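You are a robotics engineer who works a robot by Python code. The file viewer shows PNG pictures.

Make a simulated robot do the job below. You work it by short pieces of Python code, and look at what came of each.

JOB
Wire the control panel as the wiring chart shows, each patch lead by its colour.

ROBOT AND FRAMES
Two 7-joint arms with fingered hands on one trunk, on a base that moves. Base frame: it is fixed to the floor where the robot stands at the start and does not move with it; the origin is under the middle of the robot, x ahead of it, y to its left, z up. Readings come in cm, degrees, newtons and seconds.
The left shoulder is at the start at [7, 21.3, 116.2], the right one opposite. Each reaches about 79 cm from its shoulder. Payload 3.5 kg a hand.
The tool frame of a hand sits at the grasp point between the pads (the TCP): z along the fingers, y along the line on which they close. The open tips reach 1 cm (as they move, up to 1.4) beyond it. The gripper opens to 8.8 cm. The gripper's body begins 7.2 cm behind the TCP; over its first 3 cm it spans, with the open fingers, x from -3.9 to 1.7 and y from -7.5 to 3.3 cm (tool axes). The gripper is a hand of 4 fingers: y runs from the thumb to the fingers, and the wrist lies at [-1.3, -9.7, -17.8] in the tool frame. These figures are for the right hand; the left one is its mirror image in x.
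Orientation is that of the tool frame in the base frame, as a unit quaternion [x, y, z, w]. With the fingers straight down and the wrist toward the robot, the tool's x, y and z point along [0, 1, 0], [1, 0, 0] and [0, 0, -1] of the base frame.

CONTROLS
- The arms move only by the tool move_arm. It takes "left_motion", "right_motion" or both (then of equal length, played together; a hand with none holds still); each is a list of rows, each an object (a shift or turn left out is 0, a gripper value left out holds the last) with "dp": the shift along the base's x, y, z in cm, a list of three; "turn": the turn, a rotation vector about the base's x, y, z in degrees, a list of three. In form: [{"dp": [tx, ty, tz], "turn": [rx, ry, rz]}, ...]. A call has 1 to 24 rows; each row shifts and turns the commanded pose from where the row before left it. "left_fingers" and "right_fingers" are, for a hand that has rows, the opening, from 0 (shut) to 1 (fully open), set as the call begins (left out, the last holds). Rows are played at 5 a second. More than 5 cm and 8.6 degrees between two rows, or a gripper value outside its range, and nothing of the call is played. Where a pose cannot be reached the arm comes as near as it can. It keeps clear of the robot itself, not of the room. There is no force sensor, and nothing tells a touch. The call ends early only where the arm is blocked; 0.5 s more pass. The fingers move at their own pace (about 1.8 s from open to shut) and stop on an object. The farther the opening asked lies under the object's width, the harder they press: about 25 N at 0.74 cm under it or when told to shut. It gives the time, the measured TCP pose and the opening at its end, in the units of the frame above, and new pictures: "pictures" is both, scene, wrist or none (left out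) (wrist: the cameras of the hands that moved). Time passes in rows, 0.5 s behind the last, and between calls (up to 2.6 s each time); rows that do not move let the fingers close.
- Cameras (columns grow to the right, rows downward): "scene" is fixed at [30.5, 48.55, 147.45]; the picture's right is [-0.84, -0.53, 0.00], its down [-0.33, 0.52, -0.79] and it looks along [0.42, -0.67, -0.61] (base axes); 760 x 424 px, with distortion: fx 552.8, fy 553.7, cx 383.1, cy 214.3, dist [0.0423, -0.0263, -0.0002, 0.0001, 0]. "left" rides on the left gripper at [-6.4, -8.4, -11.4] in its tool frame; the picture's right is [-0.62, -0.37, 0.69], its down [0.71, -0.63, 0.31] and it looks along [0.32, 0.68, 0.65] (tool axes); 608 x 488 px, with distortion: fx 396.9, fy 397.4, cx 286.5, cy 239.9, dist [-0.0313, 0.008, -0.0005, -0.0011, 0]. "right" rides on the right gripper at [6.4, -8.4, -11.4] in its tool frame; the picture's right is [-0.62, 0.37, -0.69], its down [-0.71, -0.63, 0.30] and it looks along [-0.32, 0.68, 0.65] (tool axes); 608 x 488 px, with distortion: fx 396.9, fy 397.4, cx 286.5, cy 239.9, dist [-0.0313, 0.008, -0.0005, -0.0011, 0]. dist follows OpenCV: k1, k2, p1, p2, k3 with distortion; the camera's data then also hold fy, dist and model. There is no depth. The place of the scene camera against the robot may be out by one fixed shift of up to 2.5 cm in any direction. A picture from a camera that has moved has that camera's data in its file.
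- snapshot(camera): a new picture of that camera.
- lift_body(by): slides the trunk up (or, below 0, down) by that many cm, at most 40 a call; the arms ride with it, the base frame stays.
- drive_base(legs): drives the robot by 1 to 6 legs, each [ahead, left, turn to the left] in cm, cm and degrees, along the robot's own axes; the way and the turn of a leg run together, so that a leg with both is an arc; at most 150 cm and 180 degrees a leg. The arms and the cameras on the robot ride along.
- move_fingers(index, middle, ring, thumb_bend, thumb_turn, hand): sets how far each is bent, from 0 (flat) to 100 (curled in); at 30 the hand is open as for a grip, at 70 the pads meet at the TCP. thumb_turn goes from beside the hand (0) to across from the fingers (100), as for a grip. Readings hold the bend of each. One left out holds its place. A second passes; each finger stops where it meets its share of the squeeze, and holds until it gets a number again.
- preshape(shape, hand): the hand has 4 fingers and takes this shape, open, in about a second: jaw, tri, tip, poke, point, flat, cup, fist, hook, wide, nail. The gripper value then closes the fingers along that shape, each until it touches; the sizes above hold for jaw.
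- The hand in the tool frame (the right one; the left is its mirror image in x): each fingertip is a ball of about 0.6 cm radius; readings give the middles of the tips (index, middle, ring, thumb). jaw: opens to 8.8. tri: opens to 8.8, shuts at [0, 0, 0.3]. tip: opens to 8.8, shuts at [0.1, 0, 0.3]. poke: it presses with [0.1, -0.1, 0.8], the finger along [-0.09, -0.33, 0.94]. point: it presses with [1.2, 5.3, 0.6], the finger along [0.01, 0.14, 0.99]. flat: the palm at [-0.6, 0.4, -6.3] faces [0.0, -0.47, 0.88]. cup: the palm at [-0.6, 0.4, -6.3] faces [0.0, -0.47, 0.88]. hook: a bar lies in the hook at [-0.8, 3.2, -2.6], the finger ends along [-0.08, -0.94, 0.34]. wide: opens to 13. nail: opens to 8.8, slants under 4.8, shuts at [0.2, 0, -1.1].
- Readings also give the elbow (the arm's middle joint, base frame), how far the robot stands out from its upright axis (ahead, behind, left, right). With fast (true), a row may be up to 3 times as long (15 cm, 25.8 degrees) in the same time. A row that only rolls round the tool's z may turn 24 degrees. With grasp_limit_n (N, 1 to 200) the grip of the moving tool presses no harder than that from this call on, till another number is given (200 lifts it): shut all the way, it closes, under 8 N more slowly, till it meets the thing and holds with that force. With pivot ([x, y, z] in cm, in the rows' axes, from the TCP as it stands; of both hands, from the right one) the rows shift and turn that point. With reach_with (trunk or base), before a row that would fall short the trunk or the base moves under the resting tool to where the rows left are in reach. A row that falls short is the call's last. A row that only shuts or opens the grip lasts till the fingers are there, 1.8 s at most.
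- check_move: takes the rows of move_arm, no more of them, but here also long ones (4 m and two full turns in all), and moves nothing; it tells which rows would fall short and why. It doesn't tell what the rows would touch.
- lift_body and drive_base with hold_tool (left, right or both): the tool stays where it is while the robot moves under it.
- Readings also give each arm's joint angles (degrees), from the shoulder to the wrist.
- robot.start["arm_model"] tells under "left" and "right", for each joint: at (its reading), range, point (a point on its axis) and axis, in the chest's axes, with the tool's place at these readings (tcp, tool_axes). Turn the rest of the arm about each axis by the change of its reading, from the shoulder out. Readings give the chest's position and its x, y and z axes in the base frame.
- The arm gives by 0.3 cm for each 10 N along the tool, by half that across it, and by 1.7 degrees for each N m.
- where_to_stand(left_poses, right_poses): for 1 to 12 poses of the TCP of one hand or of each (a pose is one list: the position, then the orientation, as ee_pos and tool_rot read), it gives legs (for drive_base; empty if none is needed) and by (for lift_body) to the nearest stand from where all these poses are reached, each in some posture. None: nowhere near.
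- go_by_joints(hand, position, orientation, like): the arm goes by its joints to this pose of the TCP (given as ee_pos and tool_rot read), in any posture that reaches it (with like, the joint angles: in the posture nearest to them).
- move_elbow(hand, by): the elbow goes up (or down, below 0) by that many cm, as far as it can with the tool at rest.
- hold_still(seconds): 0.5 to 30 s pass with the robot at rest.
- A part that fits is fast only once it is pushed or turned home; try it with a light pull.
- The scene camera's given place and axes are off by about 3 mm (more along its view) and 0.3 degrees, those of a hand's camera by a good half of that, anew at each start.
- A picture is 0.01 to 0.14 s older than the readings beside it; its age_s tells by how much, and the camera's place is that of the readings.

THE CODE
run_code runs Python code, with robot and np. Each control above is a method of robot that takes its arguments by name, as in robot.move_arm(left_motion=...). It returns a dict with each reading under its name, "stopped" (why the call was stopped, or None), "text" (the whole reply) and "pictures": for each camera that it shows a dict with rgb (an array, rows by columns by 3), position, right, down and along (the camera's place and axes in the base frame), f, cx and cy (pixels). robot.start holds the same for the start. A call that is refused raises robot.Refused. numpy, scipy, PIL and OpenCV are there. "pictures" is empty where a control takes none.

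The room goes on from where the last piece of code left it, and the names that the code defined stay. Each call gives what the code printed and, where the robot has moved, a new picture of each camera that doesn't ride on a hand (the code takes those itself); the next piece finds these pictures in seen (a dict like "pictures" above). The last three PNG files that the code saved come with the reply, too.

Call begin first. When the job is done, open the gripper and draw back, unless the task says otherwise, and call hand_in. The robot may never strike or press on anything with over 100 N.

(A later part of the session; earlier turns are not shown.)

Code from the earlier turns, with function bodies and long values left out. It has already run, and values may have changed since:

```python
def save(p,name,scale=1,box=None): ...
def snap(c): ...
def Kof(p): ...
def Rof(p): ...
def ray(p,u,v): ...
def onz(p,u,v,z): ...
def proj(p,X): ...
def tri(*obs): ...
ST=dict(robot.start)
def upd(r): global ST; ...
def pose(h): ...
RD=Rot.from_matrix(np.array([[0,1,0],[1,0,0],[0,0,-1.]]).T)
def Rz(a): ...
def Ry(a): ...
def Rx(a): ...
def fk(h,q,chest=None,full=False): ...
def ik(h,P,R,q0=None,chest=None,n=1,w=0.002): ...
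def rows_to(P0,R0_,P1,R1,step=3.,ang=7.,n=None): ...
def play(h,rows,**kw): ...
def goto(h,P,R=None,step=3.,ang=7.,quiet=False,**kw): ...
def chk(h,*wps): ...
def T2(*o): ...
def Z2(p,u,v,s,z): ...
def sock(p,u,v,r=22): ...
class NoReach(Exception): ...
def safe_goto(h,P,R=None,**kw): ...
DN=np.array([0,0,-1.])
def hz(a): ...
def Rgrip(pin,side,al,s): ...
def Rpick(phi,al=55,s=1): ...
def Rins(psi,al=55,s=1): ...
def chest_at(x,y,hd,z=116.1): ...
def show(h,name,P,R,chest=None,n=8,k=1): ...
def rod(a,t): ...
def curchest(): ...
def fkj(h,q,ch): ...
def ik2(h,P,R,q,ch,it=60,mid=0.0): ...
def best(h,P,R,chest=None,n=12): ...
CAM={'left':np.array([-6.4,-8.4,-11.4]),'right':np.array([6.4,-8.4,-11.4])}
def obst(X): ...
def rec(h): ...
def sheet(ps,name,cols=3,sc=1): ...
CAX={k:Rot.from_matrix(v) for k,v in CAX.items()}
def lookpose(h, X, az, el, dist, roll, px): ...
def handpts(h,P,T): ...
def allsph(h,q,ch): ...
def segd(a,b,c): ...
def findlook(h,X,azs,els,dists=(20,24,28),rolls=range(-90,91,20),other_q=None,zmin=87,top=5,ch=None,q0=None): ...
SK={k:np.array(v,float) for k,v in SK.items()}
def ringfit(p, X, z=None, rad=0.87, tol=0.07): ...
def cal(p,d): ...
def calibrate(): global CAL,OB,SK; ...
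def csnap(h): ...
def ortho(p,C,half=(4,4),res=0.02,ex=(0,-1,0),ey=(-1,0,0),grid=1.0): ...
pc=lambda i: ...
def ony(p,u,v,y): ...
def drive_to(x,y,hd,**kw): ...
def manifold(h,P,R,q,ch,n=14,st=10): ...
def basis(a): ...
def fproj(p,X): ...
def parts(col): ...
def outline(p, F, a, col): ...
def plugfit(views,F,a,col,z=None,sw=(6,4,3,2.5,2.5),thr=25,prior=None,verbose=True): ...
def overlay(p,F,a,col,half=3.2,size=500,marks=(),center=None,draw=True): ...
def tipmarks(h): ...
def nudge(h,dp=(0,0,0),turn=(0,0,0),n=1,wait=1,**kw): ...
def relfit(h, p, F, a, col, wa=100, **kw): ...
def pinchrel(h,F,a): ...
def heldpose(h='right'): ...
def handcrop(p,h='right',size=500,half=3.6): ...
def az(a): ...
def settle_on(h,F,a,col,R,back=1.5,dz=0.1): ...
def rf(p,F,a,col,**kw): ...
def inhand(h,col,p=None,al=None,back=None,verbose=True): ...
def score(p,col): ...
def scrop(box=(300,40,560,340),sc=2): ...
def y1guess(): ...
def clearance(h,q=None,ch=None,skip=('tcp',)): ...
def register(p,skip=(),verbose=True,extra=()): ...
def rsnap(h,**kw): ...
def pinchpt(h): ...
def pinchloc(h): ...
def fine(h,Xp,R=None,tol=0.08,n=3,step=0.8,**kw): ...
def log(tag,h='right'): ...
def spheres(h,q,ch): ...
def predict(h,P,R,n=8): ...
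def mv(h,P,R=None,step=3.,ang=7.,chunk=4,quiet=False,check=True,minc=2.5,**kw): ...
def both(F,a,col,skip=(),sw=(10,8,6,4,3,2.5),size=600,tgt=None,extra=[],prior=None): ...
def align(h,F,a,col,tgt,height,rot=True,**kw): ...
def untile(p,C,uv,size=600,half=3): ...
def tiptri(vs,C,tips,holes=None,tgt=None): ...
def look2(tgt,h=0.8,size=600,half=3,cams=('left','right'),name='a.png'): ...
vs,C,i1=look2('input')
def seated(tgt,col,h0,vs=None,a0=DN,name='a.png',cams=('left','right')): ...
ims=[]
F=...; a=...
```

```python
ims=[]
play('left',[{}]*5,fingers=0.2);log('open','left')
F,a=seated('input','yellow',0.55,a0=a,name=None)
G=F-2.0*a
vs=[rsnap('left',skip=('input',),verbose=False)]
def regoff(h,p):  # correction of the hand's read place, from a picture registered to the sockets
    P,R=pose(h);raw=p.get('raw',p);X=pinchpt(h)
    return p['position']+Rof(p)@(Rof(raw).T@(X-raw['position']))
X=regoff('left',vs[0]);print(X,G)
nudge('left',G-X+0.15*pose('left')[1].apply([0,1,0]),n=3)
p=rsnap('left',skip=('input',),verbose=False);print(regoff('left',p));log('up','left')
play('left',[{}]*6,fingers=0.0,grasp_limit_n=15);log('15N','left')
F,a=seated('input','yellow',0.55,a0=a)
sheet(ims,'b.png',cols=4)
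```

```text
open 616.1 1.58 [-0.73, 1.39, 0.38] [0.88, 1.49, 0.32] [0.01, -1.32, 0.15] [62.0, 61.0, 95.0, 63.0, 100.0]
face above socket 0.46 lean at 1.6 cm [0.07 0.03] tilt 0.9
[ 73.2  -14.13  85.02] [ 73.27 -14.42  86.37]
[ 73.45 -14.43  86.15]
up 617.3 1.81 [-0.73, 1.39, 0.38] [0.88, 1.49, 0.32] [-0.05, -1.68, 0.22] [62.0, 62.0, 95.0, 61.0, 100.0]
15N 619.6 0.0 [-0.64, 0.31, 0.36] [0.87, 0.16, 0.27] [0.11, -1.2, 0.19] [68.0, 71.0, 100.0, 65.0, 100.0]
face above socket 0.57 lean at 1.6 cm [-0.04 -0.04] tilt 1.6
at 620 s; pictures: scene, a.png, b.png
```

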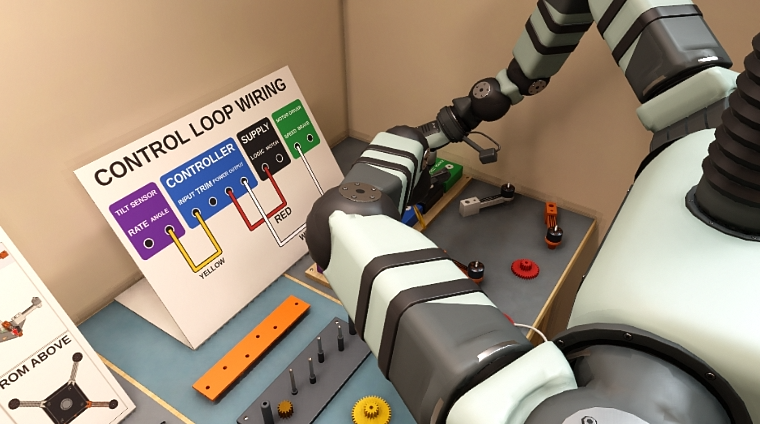

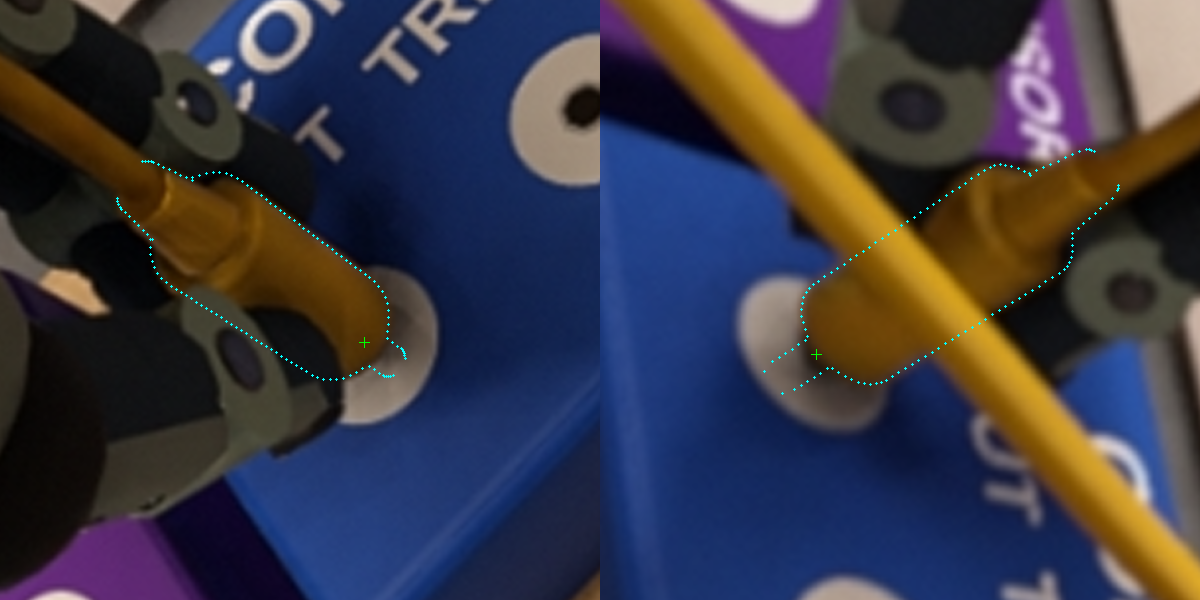

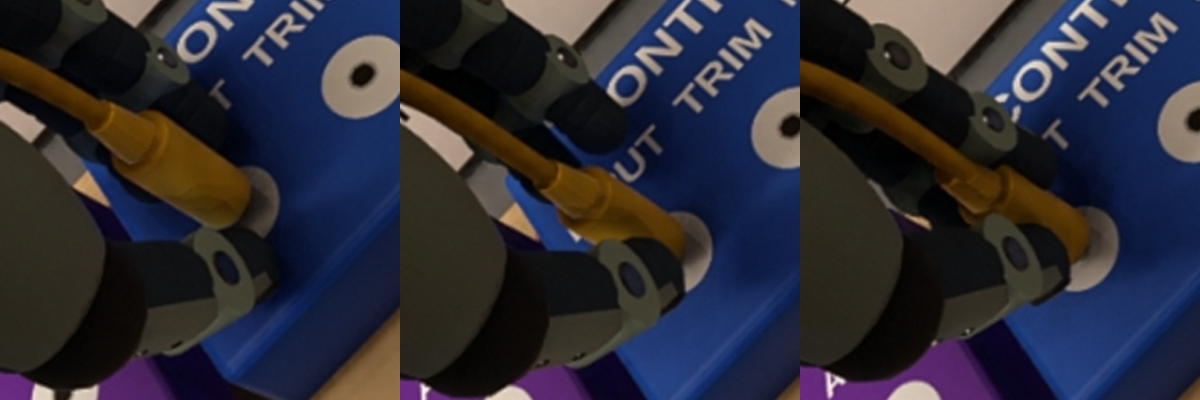

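```python
ims=[]
for k in range(5):
    nudge('left',[0,0,-0.22],n=2,wait=2);F,a=seated('input','yellow',max(0,F[2]-83.9-0.15),a0=a);log('push','left');print(regoff('left',rsnap('left',skip=('input',),verbose=False)))
    if F[2]<83.95: break
sheet(ims,'b.png',cols=5)
```

```text
face above socket 0.59 lean at 1.6 cm [-0.   -0.15] tilt 3.6
push 620.8 0.0 [-0.45, 0.47, 0.4] [0.85, -0.53, 0.06] [0.08, -1.21, 0.3] [66.0, 74.0, 100.0, 65.0, 100.0]
[ 72.9  -14.05  86.1 ]
face above socket 0.58 lean at 1.6 cm [-0.05 -0.15] tilt 3.8
push 621.7 0.0 [-0.52, 0.62, 0.33] [0.79, -0.59, -0.01] [0.08, -1.21, 0.3] [66.0, 74.0, 100.0, 65.0, 100.0]
[ 72.97 -14.16  86.01]
face above socket 0.55 lean at 1.6 cm [-0.05 -0.13] tilt 3.6
push 622.6 0.0 [-0.52, 0.62, 0.33] [0.79, -0.59, -0.01] [0.08, -1.22, 0.2] [66.0, 74.0, 100.0, 65.0, 100.0]
[ 72.96 -14.1   86.13]
face above socket 0.54 lean at 1.6 cm [ 0.01 -0.16] tilt 3.5
push 623.5 0.0 [-0.49, 0.48, 0.36] [0.79, -0.59, -0.01] [0.08, -1.22, 0.2] [66.0, 74.0, 100.0, 65.0, 100.0]
[ 72.88 -14.08  86.03]
face above socket 0.53 lean at 1.6 cm [-0.03 -0.15] tilt 3.4
push 626.5 0.0 [-0.49, 0.48, 0.36] [0.79, -0.59, -0.01] [0.08, -1.22, 0.2] [66.0, 74.0, 100.0, 65.0, 100.0]
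[ 73.12 -14.18  85.59]
at 628 s; pictures: scene, a.png, b.png
```

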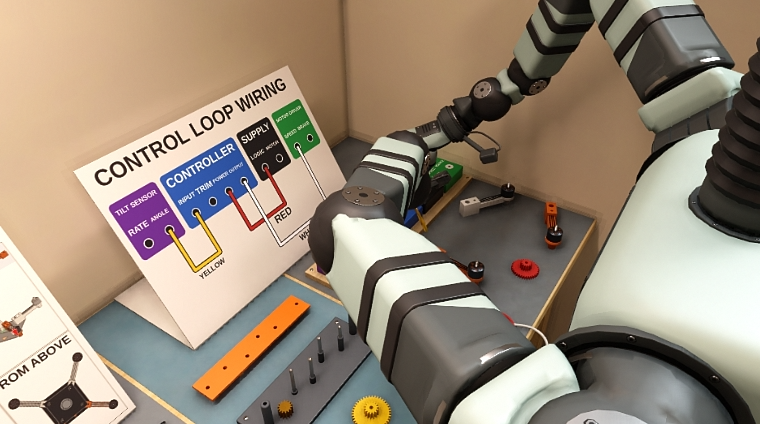

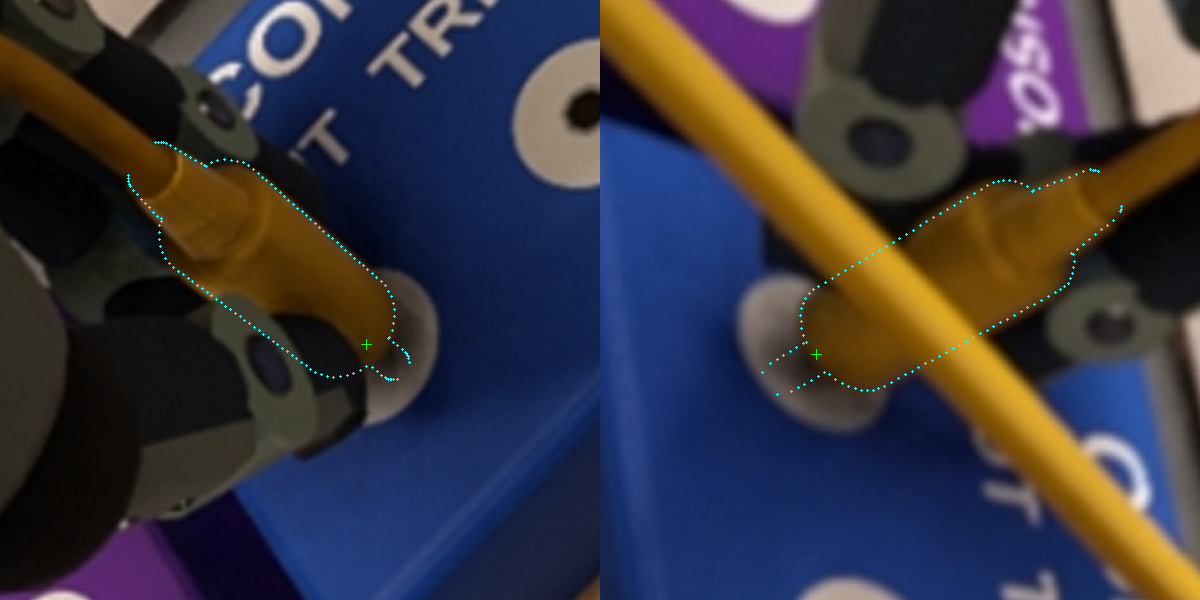

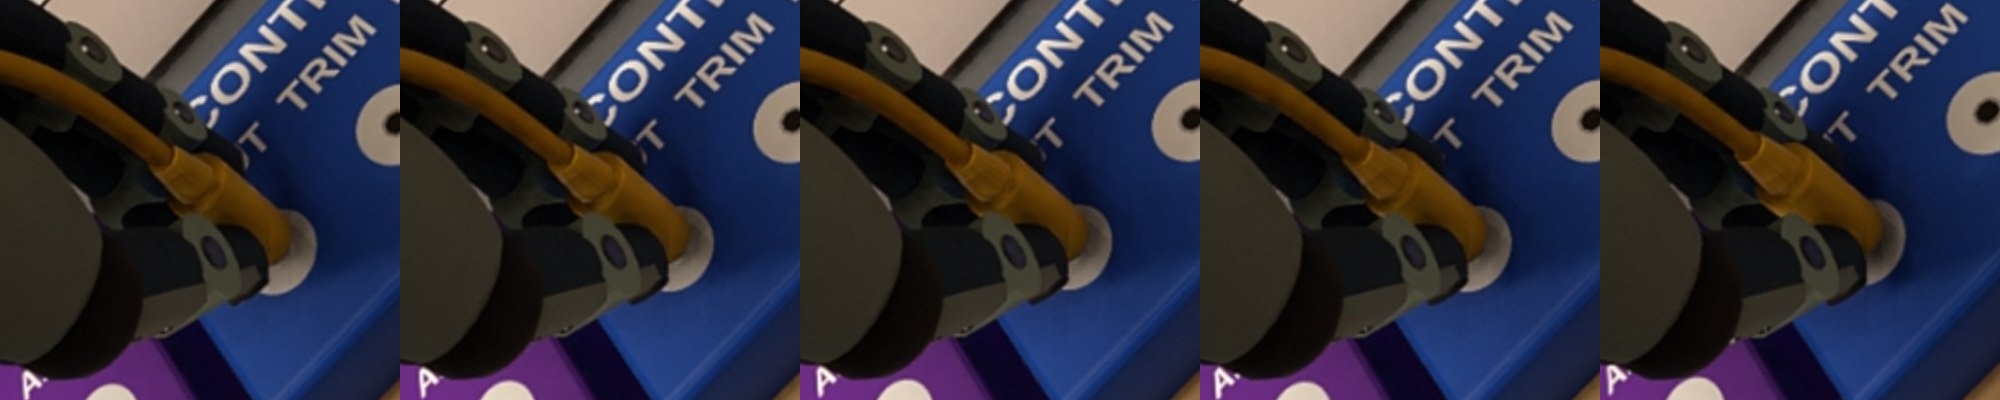

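```python
nudge('left',[0.1,-0.1,0.5],n=2)
play('left',[{}]*6,fingers=0.3)
nudge('left',[0,0,1.2],n=2)
P,R=lookpose('right',SK['input']+[0,0,1.5],25,27,22,-55,(130,170));print(P)
vs1=[rsnap('left',skip=('input',)),rsnap('right',skip=('input',))]
P,R=lookpose('right',SK['input']+[0,0,1.5],38,30,22,-75,(130,170));print(P)
mv('right',P,R,step=1,ang=3)
vs=[rsnap('left',skip=('input',)),rsnap('right',skip=('input',))]
F,a=seated('input','yellow',0.55,vs=vs+vs1[1:])
sheet([overlay(p,F,a,'yellow',size=600,center=SK['input']+[0,0,1.3],half=3,draw=False) for p in vs+vs1[1:]],'b.png')
```

```text
[ 69.93 -23.65  89.86]
reg 2 [-0.02  0.03  0.17  0.01 -0.01  0.15] rms 0.05
reg 4 [-0.04  0.04  0.21 -0.1   0.01 -0.07] rms 0.05
[ 72.75 -22.73  92.22]
right [ 72.68 -22.92  92.41] err [-0.07 -0.19  0.19] 0.5 q [ 132.   36.  -26.  110.  -58.    3. -102.] elb [ 48. -31. 129.] gap 0.71 [(4.0, 'body', 'wall'), (4.1, 'j5', 'wall')]
reg 3 [-0.04 -0.    0.11  0.01 -0.03  0.11] rms 0.07
reg 4 [-0.15 -0.01 -0.   -0.05 -0.05 -0.03] rms 0.09
face above socket 0.45 lean at 1.6 cm [-0.01 -0.04] tilt 1.2
at 637 s; pictures: scene, a.png, b.png
```

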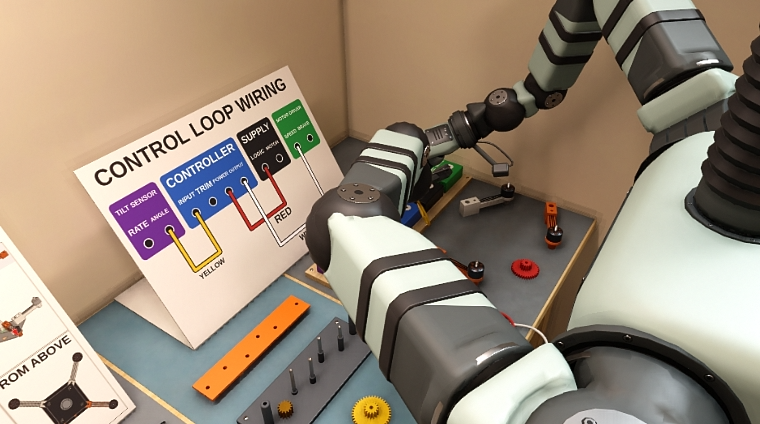

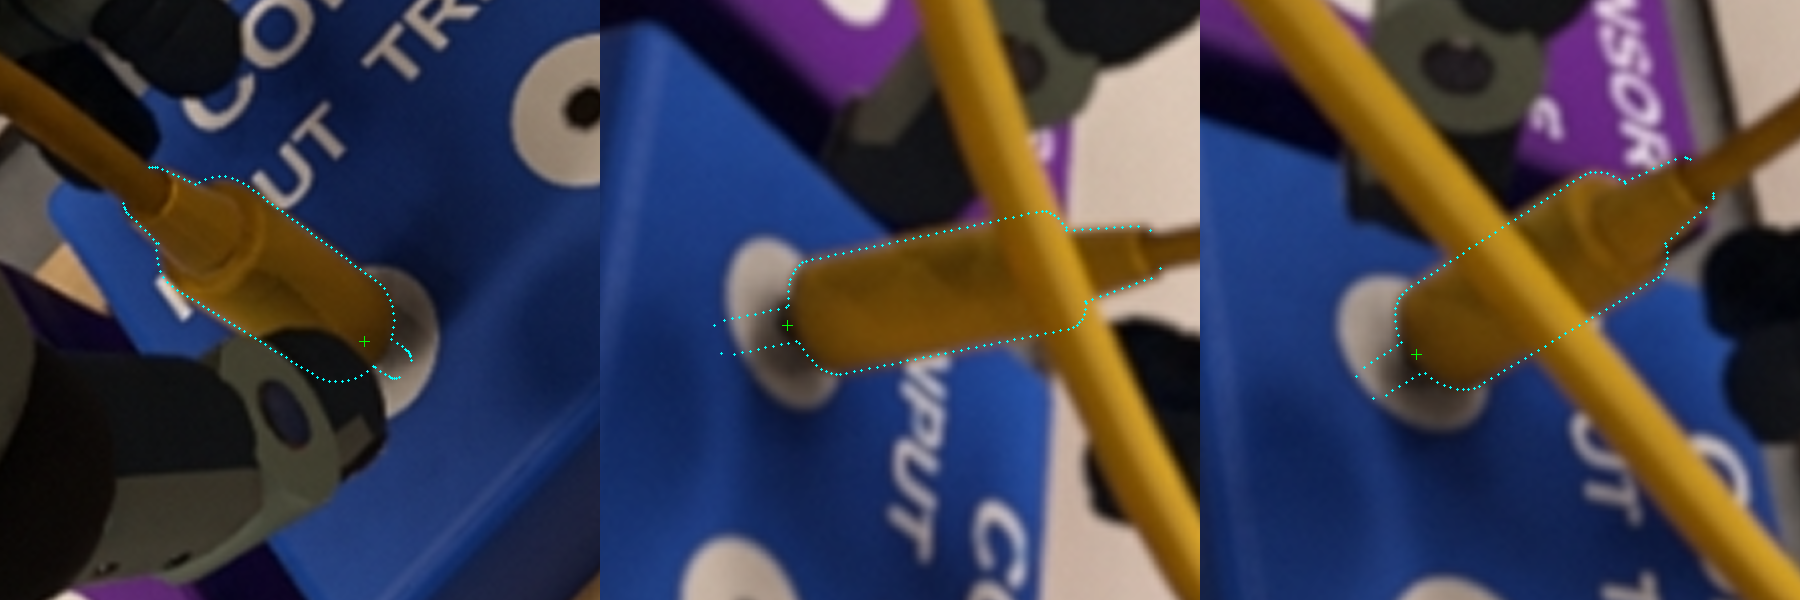

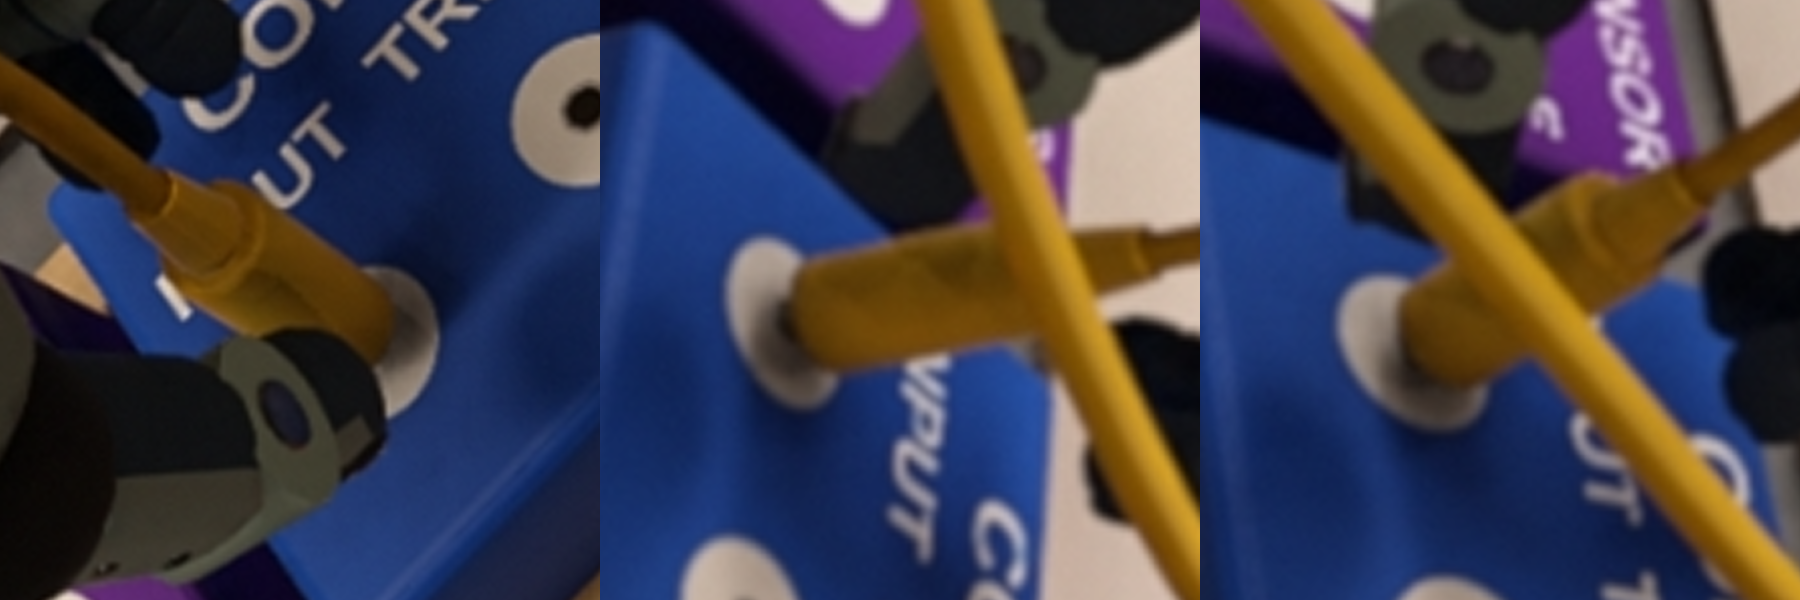

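```python
ims=[]
p=rsnap('left',skip=('input',),verbose=False);X=regoff('left',p)
G=F-3.2*a
Rn=Rins(-100,6,1);P,R=pose('left')
play('left',rows_to(P,R,P+(G-X)+R.apply(pinchloc('left'))-Rn.apply(pinchloc('left')),Rn,n=4)+[{}])
p=rsnap('left',skip=('input',),verbose=False);X=regoff('left',p);print(X,G)
nudge('left',G-X)
play('left',[{}]*8,fingers=0.0,grasp_limit_n=6);log('boot','left')
F,a=seated('input','yellow',0.45)
print(regoff('left',rsnap('left',skip=('input',),verbose=False)))
```

```text
[ 73.24 -14.63  87.23] [ 73.18 -14.53  87.55]
boot 641.7 0.02 [-0.59, -0.09, 0.24] [0.75, 0.73, 0.38] [0.14, -0.89, 0.2] [71.0, 69.0, 100.0, 70.0, 100.0]
face above socket 0.49 lean at 1.6 cm [-0.02  0.12] tilt 3.0
[ 72.94 -14.34  87.59]
at 642 s; pictures: scene, a.png
```

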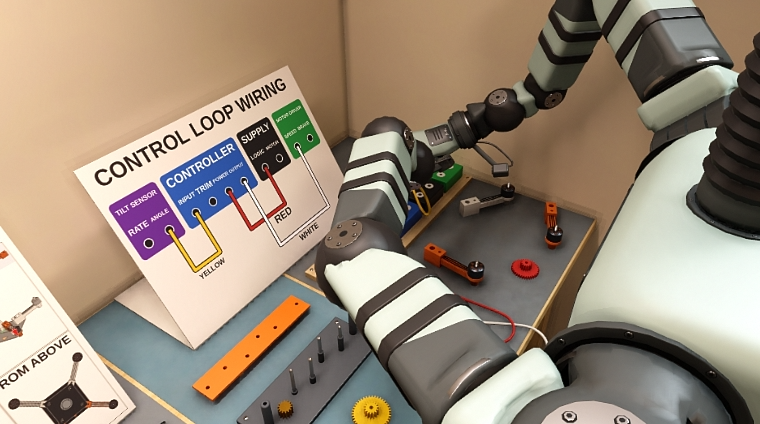

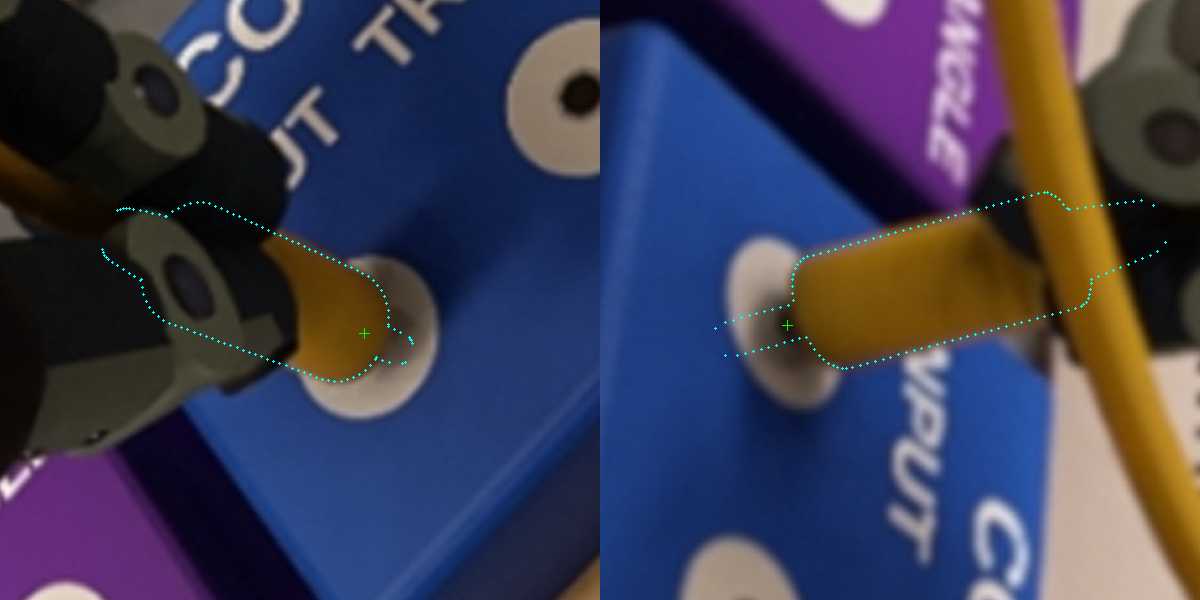

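```python
def tcpreg(h,tgt):
    p=rsnap(h,skip=(tgt,),verbose=False); return p['position']-Rof(p)@(CAX[h].inv().apply(CAM[h]))
ims=[]
nudge('left',[0.02,-0.12,0],wait=1)
T0=tcpreg('left','input');tot=0
for k in range(7):
    nudge('left',[0,0,-0.2],n=1,wait=2);tot+=0.2
    F,a=seated('input','yellow',max(0,F[2]-83.9-0.1),a0=a);T=tcpreg('left','input')
    f=ST['left_fingertips'];print('  cmd',round(tot,2),'went',T-T0,f[0],f[1],f[3])
    if F[2]<83.97 or tot+(T-T0)[2]>1.0: break
```

```text
face above socket 0.48 lean at 1.6 cm [0.02 0.1 ] tilt 2.8
  cmd 0.2 went [ 0.05  0.02 -0.03] [-0.72, -0.3, 0.23] [0.75, 0.73, 0.38] [0.14, -0.89, 0.2]
face above socket 0.49 lean at 1.6 cm [0.02 0.1 ] tilt 2.8
  cmd 0.4 went [ 0.01 -0.03 -0.03] [-0.62, -0.32, 0.06] [0.82, 0.76, 0.33] [0.17, -0.81, 0.33]
face above socket 0.48 lean at 1.6 cm [0.   0.16] tilt 4.0
  cmd 0.6 went [ 0.    0.06 -0.07] [-0.62, -0.32, 0.06] [0.82, 0.76, 0.33] [0.17, -0.81, 0.33]
face above socket 0.43 lean at 1.6 cm [-0.01  0.12] tilt 3.3
  cmd 0.8 went [-0.02 -0.   -0.18] [-0.58, -0.4, 0.11] [0.82, 0.76, 0.33] [0.17, -0.81, 0.33]
face above socket 0.05 lean at 1.6 cm [-0.    0.08] tilt 2.4
  cmd 1.0 went [-0.02 -0.05 -0.53] [-0.57, -0.31, 0.11] [0.82, 0.76, 0.33] [0.17, -0.81, 0.33]
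at 646 s; pictures: scene, a.png
```

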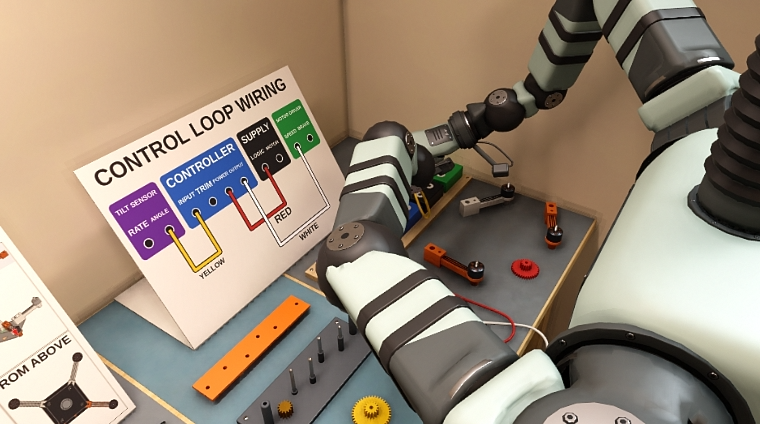

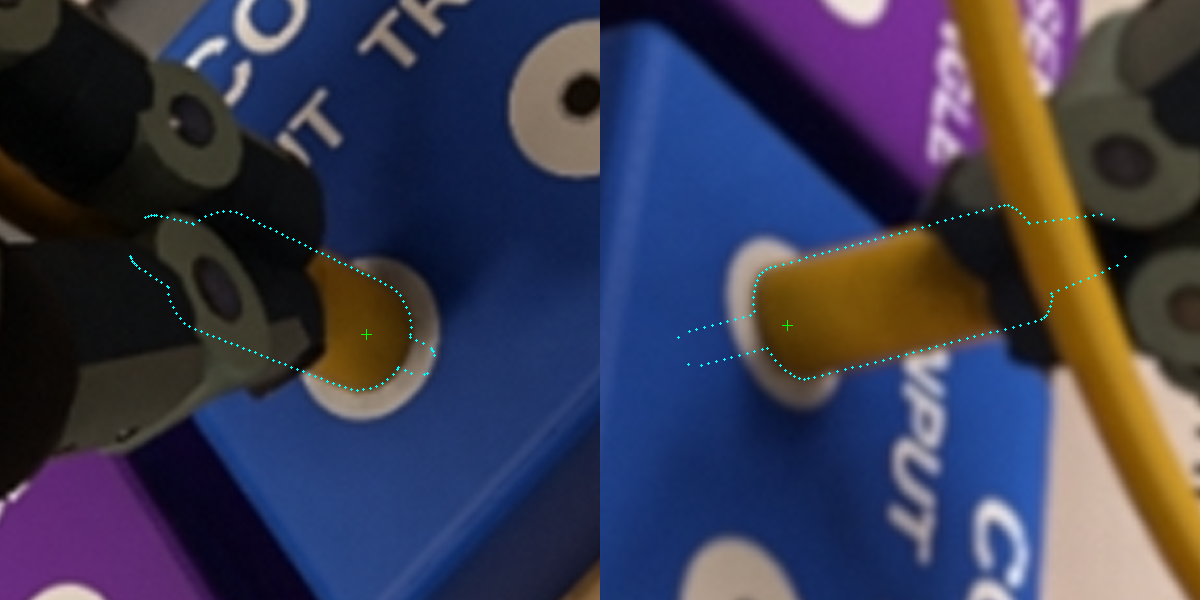

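```python
nudge('left',[0,0,-0.15],n=1,wait=2);F,a=seated('input','yellow',0.0,a0=a,name=None)
nudge('left',[0,0,0.7],n=2)
play('left',[{}]*6,fingers=0.36)
nudge('left',[0,1,1.5],n=2)
F,a=seated('input','yellow',0.0,a0=DN)
nudge('left',[0,5,3],n=3)
sheet([csnap('left'),csnap('right')],'b.png',sc=1.3)
```

```text
face above socket -0.00 lean at 1.6 cm [0.04 0.08] tilt 2.6
face above socket -0.01 lean at 1.6 cm [-0.03  0.02] tilt 0.9
at 652 s; pictures: scene, a.png, b.png
```

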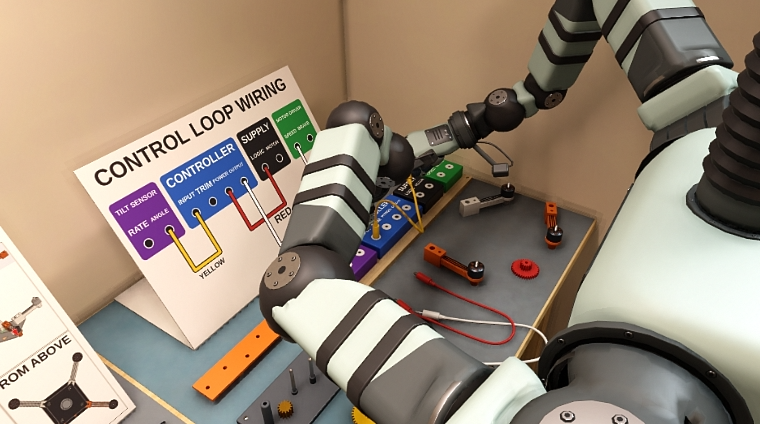

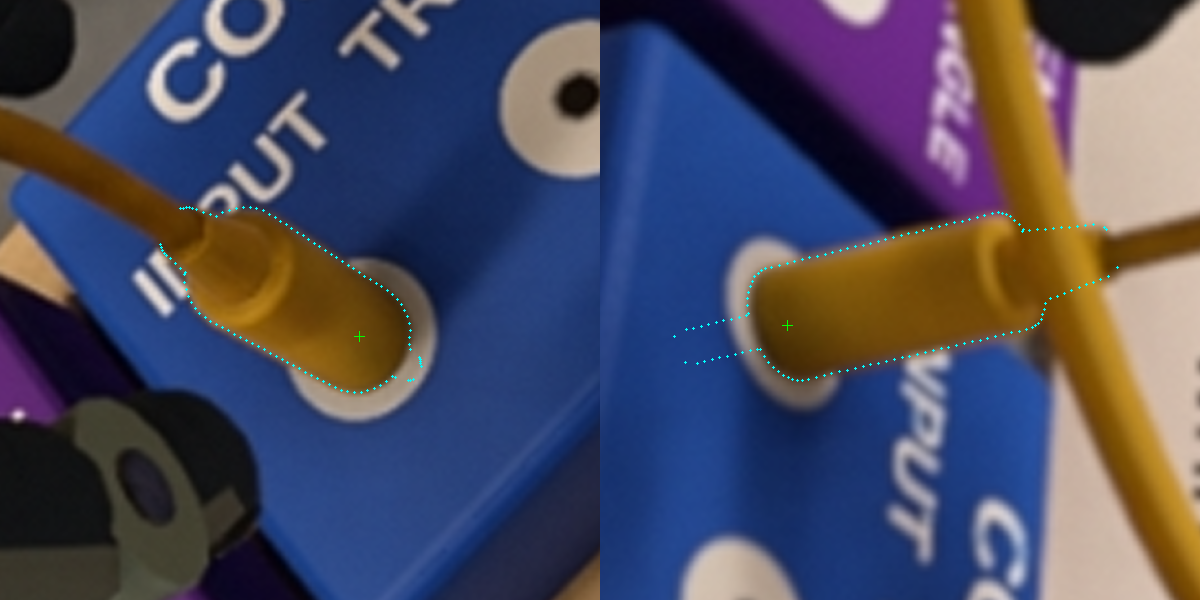

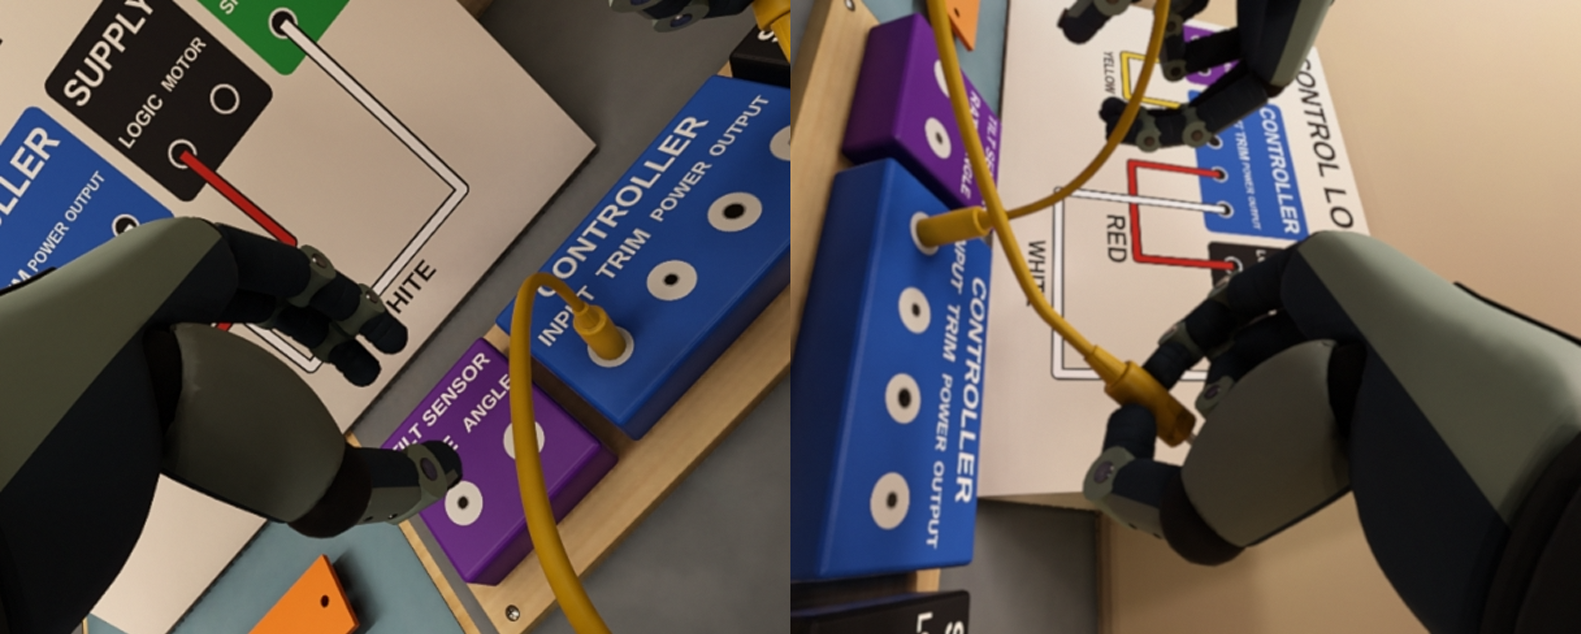

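```python
mv('left',pose('left')[0]+[0,9,3])
mv('left',[66,9,101],Rz(-25)*Ry(10)*RD)
im=inhand('right','yellow',al=82,back=1.5)
Rp=Rpick(-72,84,-1)
mv('right',[70,-24,93],Rp,step=1.5,ang=4)
mv('right',[62.5,-27,88],Rp,step=1.5,ang=4)
im2=inhand('right','yellow')
c=csnap('left')
sheet([im,im2,csnap('right'),c],'a.png',cols=2)
```

```text
left [73.24  0.49 94.98] err [0.18 0.04 0.  ] 0.0 q [ 86.   5. 105.  90.  84.  40. -20.] elb [ 59.  30. 114.] gap 3.25 [(16.4, 'palm', 'panel'), (17.5, 'palm', 'chart')]
left [ 65.59   9.11 101.19] err [-0.41  0.11  0.19] 0.3 q [113.  19.  88. 112.  78.   4. -19.] elb [ 56.  37. 127.] gap 3.25 [(21.2, 'upper', 'scenecam'), (23.5, 'elbow', 'scenecam')]
in hand: alpha 93 yaw 10 back 1.58 off 0.18 gap 0.76
right [ 70.14 -23.85  93.1 ] err [0.14 0.15 0.1 ] 0.3 q [143.  15. -24. 119. -25.  10. -45.] elb [ 48. -22. 137.] gap 0.71 [(12.6, 'j5', 'wall'), (13.3, 'body', 'wall')]
right [ 62.74 -26.92  87.88] err [ 0.24  0.08 -0.12] 0.5 q [140.  27. -33. 127. -33.  17. -64.] elb [ 47. -28. 134.] gap 0.7 [(8.4, 'body', 'wall'), (8.4, 'j5', 'wall')]
in hand: alpha 96 yaw 4 back 1.72 off 0.15 gap 0.70
at 664 s; pictures: scene, a.png
```

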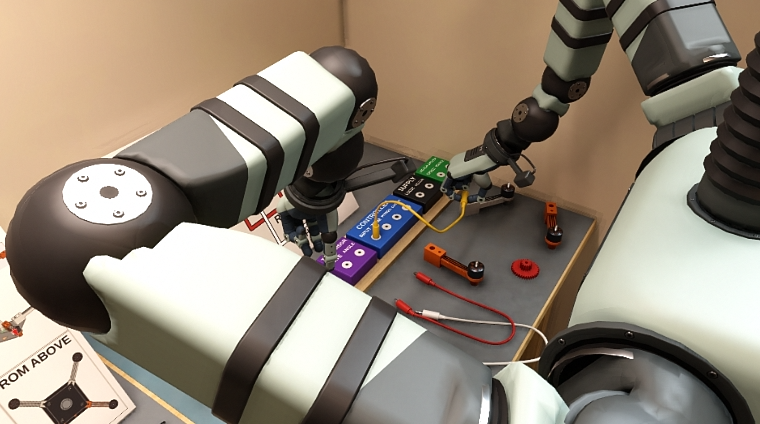

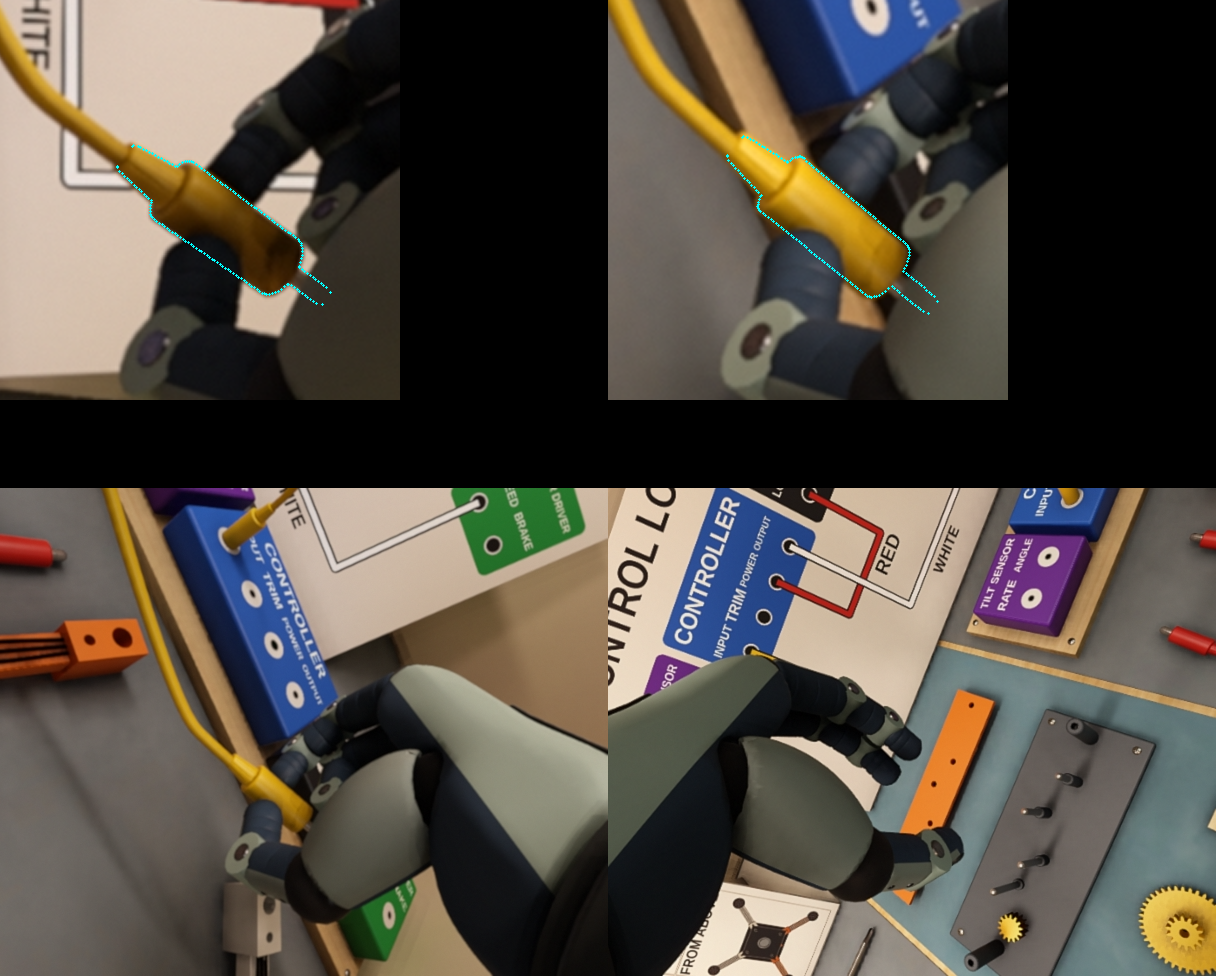

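```python
Rp=Rpick(-72,90,-1)
fine('right',np.array([61.5,-27,83]),Rp,n=1,step=1.5)
fine('right',np.array([61.5,-27,81.2]),Rp,n=1,step=0.8)
nudge('right',[0,0,80.62-pinchpt('right')[2]],wait=2)
ims=[];log('down')
play('right',[{}]*5,fingers=0.2);log('open')
p=csnap('right');F0,a0=heldpose('right')
F_,a_=plugfit([p],F0,a0,'yellow',sw=(10,8,6,4,3,2.5),prior=lambda Fn,an:np.r_[20*(Fn[2]-80.5),3*(an-a0)])
pinchrel('right',F_,a_)
sheet(ims+[overlay(p,F_,a_,'yellow',size=400,marks=tipmarks('right'))],'a.png',sc=1.3)
```

```text
pinch [ 61.3  -27.14  83.07] err [-0.2  -0.14  0.07] 0.6 gap 0.67 (5.6, 'body', 'wall')
  pinch [ 61.44 -27.11  81.42] err [-0.06 -0.11  0.22] 0.1 gap 0.67 (4.9, 'palm', 'table')
down 667.2 0.81 [0.28, 0.72, -1.15] [-0.76, -0.23, -4.8] [0.16, -1.21, -1.22] [75.0, 99.0, 100.0, 50.0, 100.0]
open 669.6 1.77 [0.21, 1.42, -1.12] [-0.74, -0.32, -4.08] [0.25, -1.63, -1.18] [72.0, 93.0, 95.0, 50.0, 100.0]
F [ 62.12 -28.43  80.5 ] a [ 0.12 -0.99  0.11] az -83.2 n [79] med 0.45 bias [-0.17]
pinch: behind face 1.40, left -0.39, above axis 0.31
at 670 s; pictures: scene, a.png
```

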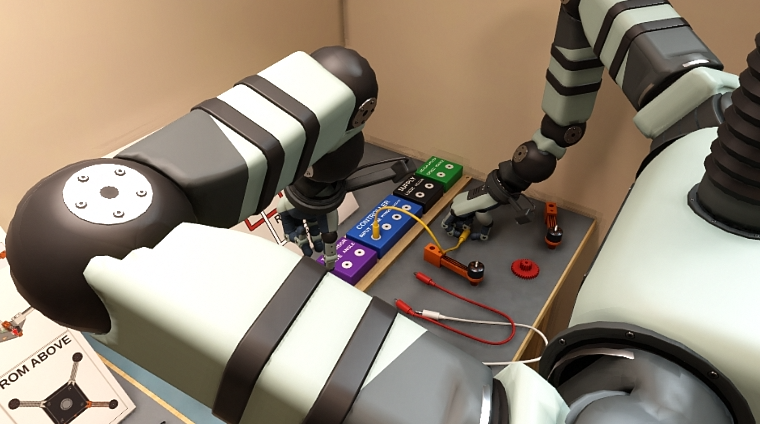

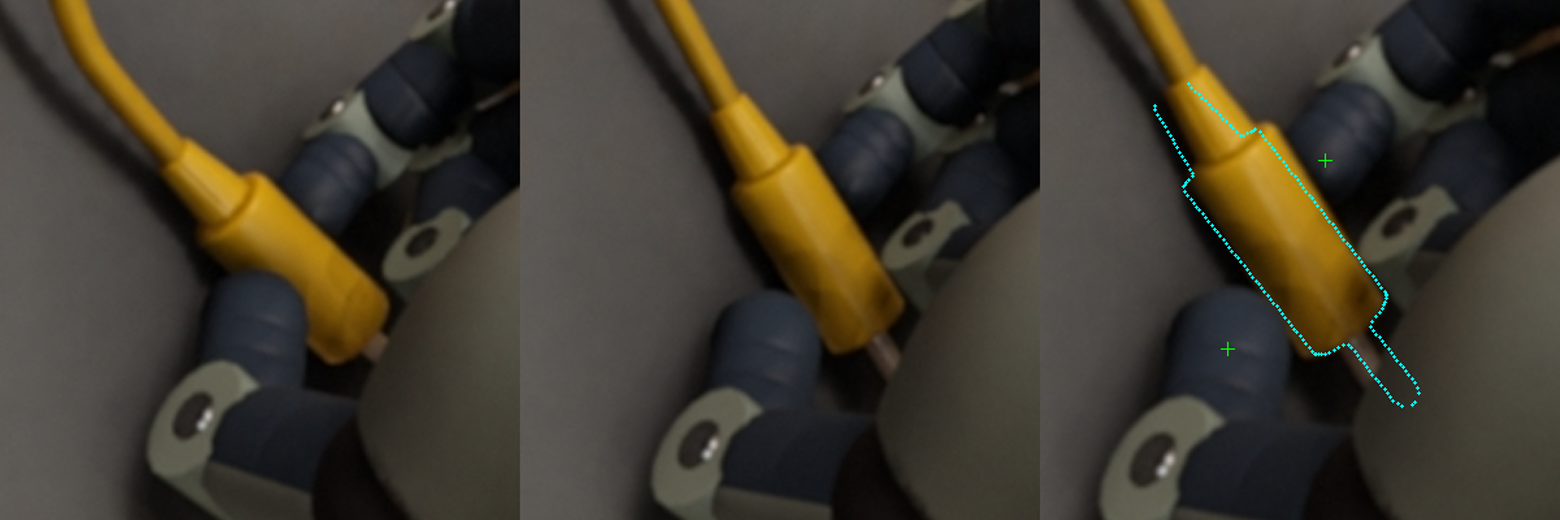

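```python
play('right',[{}]*3,fingers=0.28)
nudge('right',[0,0,2.5],turn=[0,0,-12],n=3)
p=csnap('right')
F_,a_=plugfit([p],[61.9,-28.3,80.53],hz(-92),'yellow',z=80.53,sw=(12,10,8,6,4,3,2.5))
Rp=Rpick(az(a_),90,-1)
i0=overlay(p,F_,a_,'yellow',size=400)
p,F2,a2_=settle_on('right',F_,a_,'yellow',Rp,back=0.68,dz=0.0)
sheet([i0,overlay(p,F2,a2_,'yellow',size=400,marks=tipmarks('right'))],'a.png',sc=1.3)
```

```text
F [ 61.92 -28.33  80.53] a [ 0.1  -0.99  0.  ] az -84.2 n [126] med 0.27 bias [0.25]
  pinch [ 61.91 -27.66  83.02] err [ 0.05 -0.01 -0.01] 0.3 gap 2.46 (6.7, 'palm', 'panel')
  pinch [ 61.85 -27.67  81.56] err [-0.01 -0.01  0.23] 0.4 gap 2.46 (5.1, 'palm', 'table')
pinch: behind face 0.72, left 0.06, above axis 1.04
pinch: behind face 0.80, left 0.06, above axis -0.09
at 675 s; pictures: scene, a.png
```

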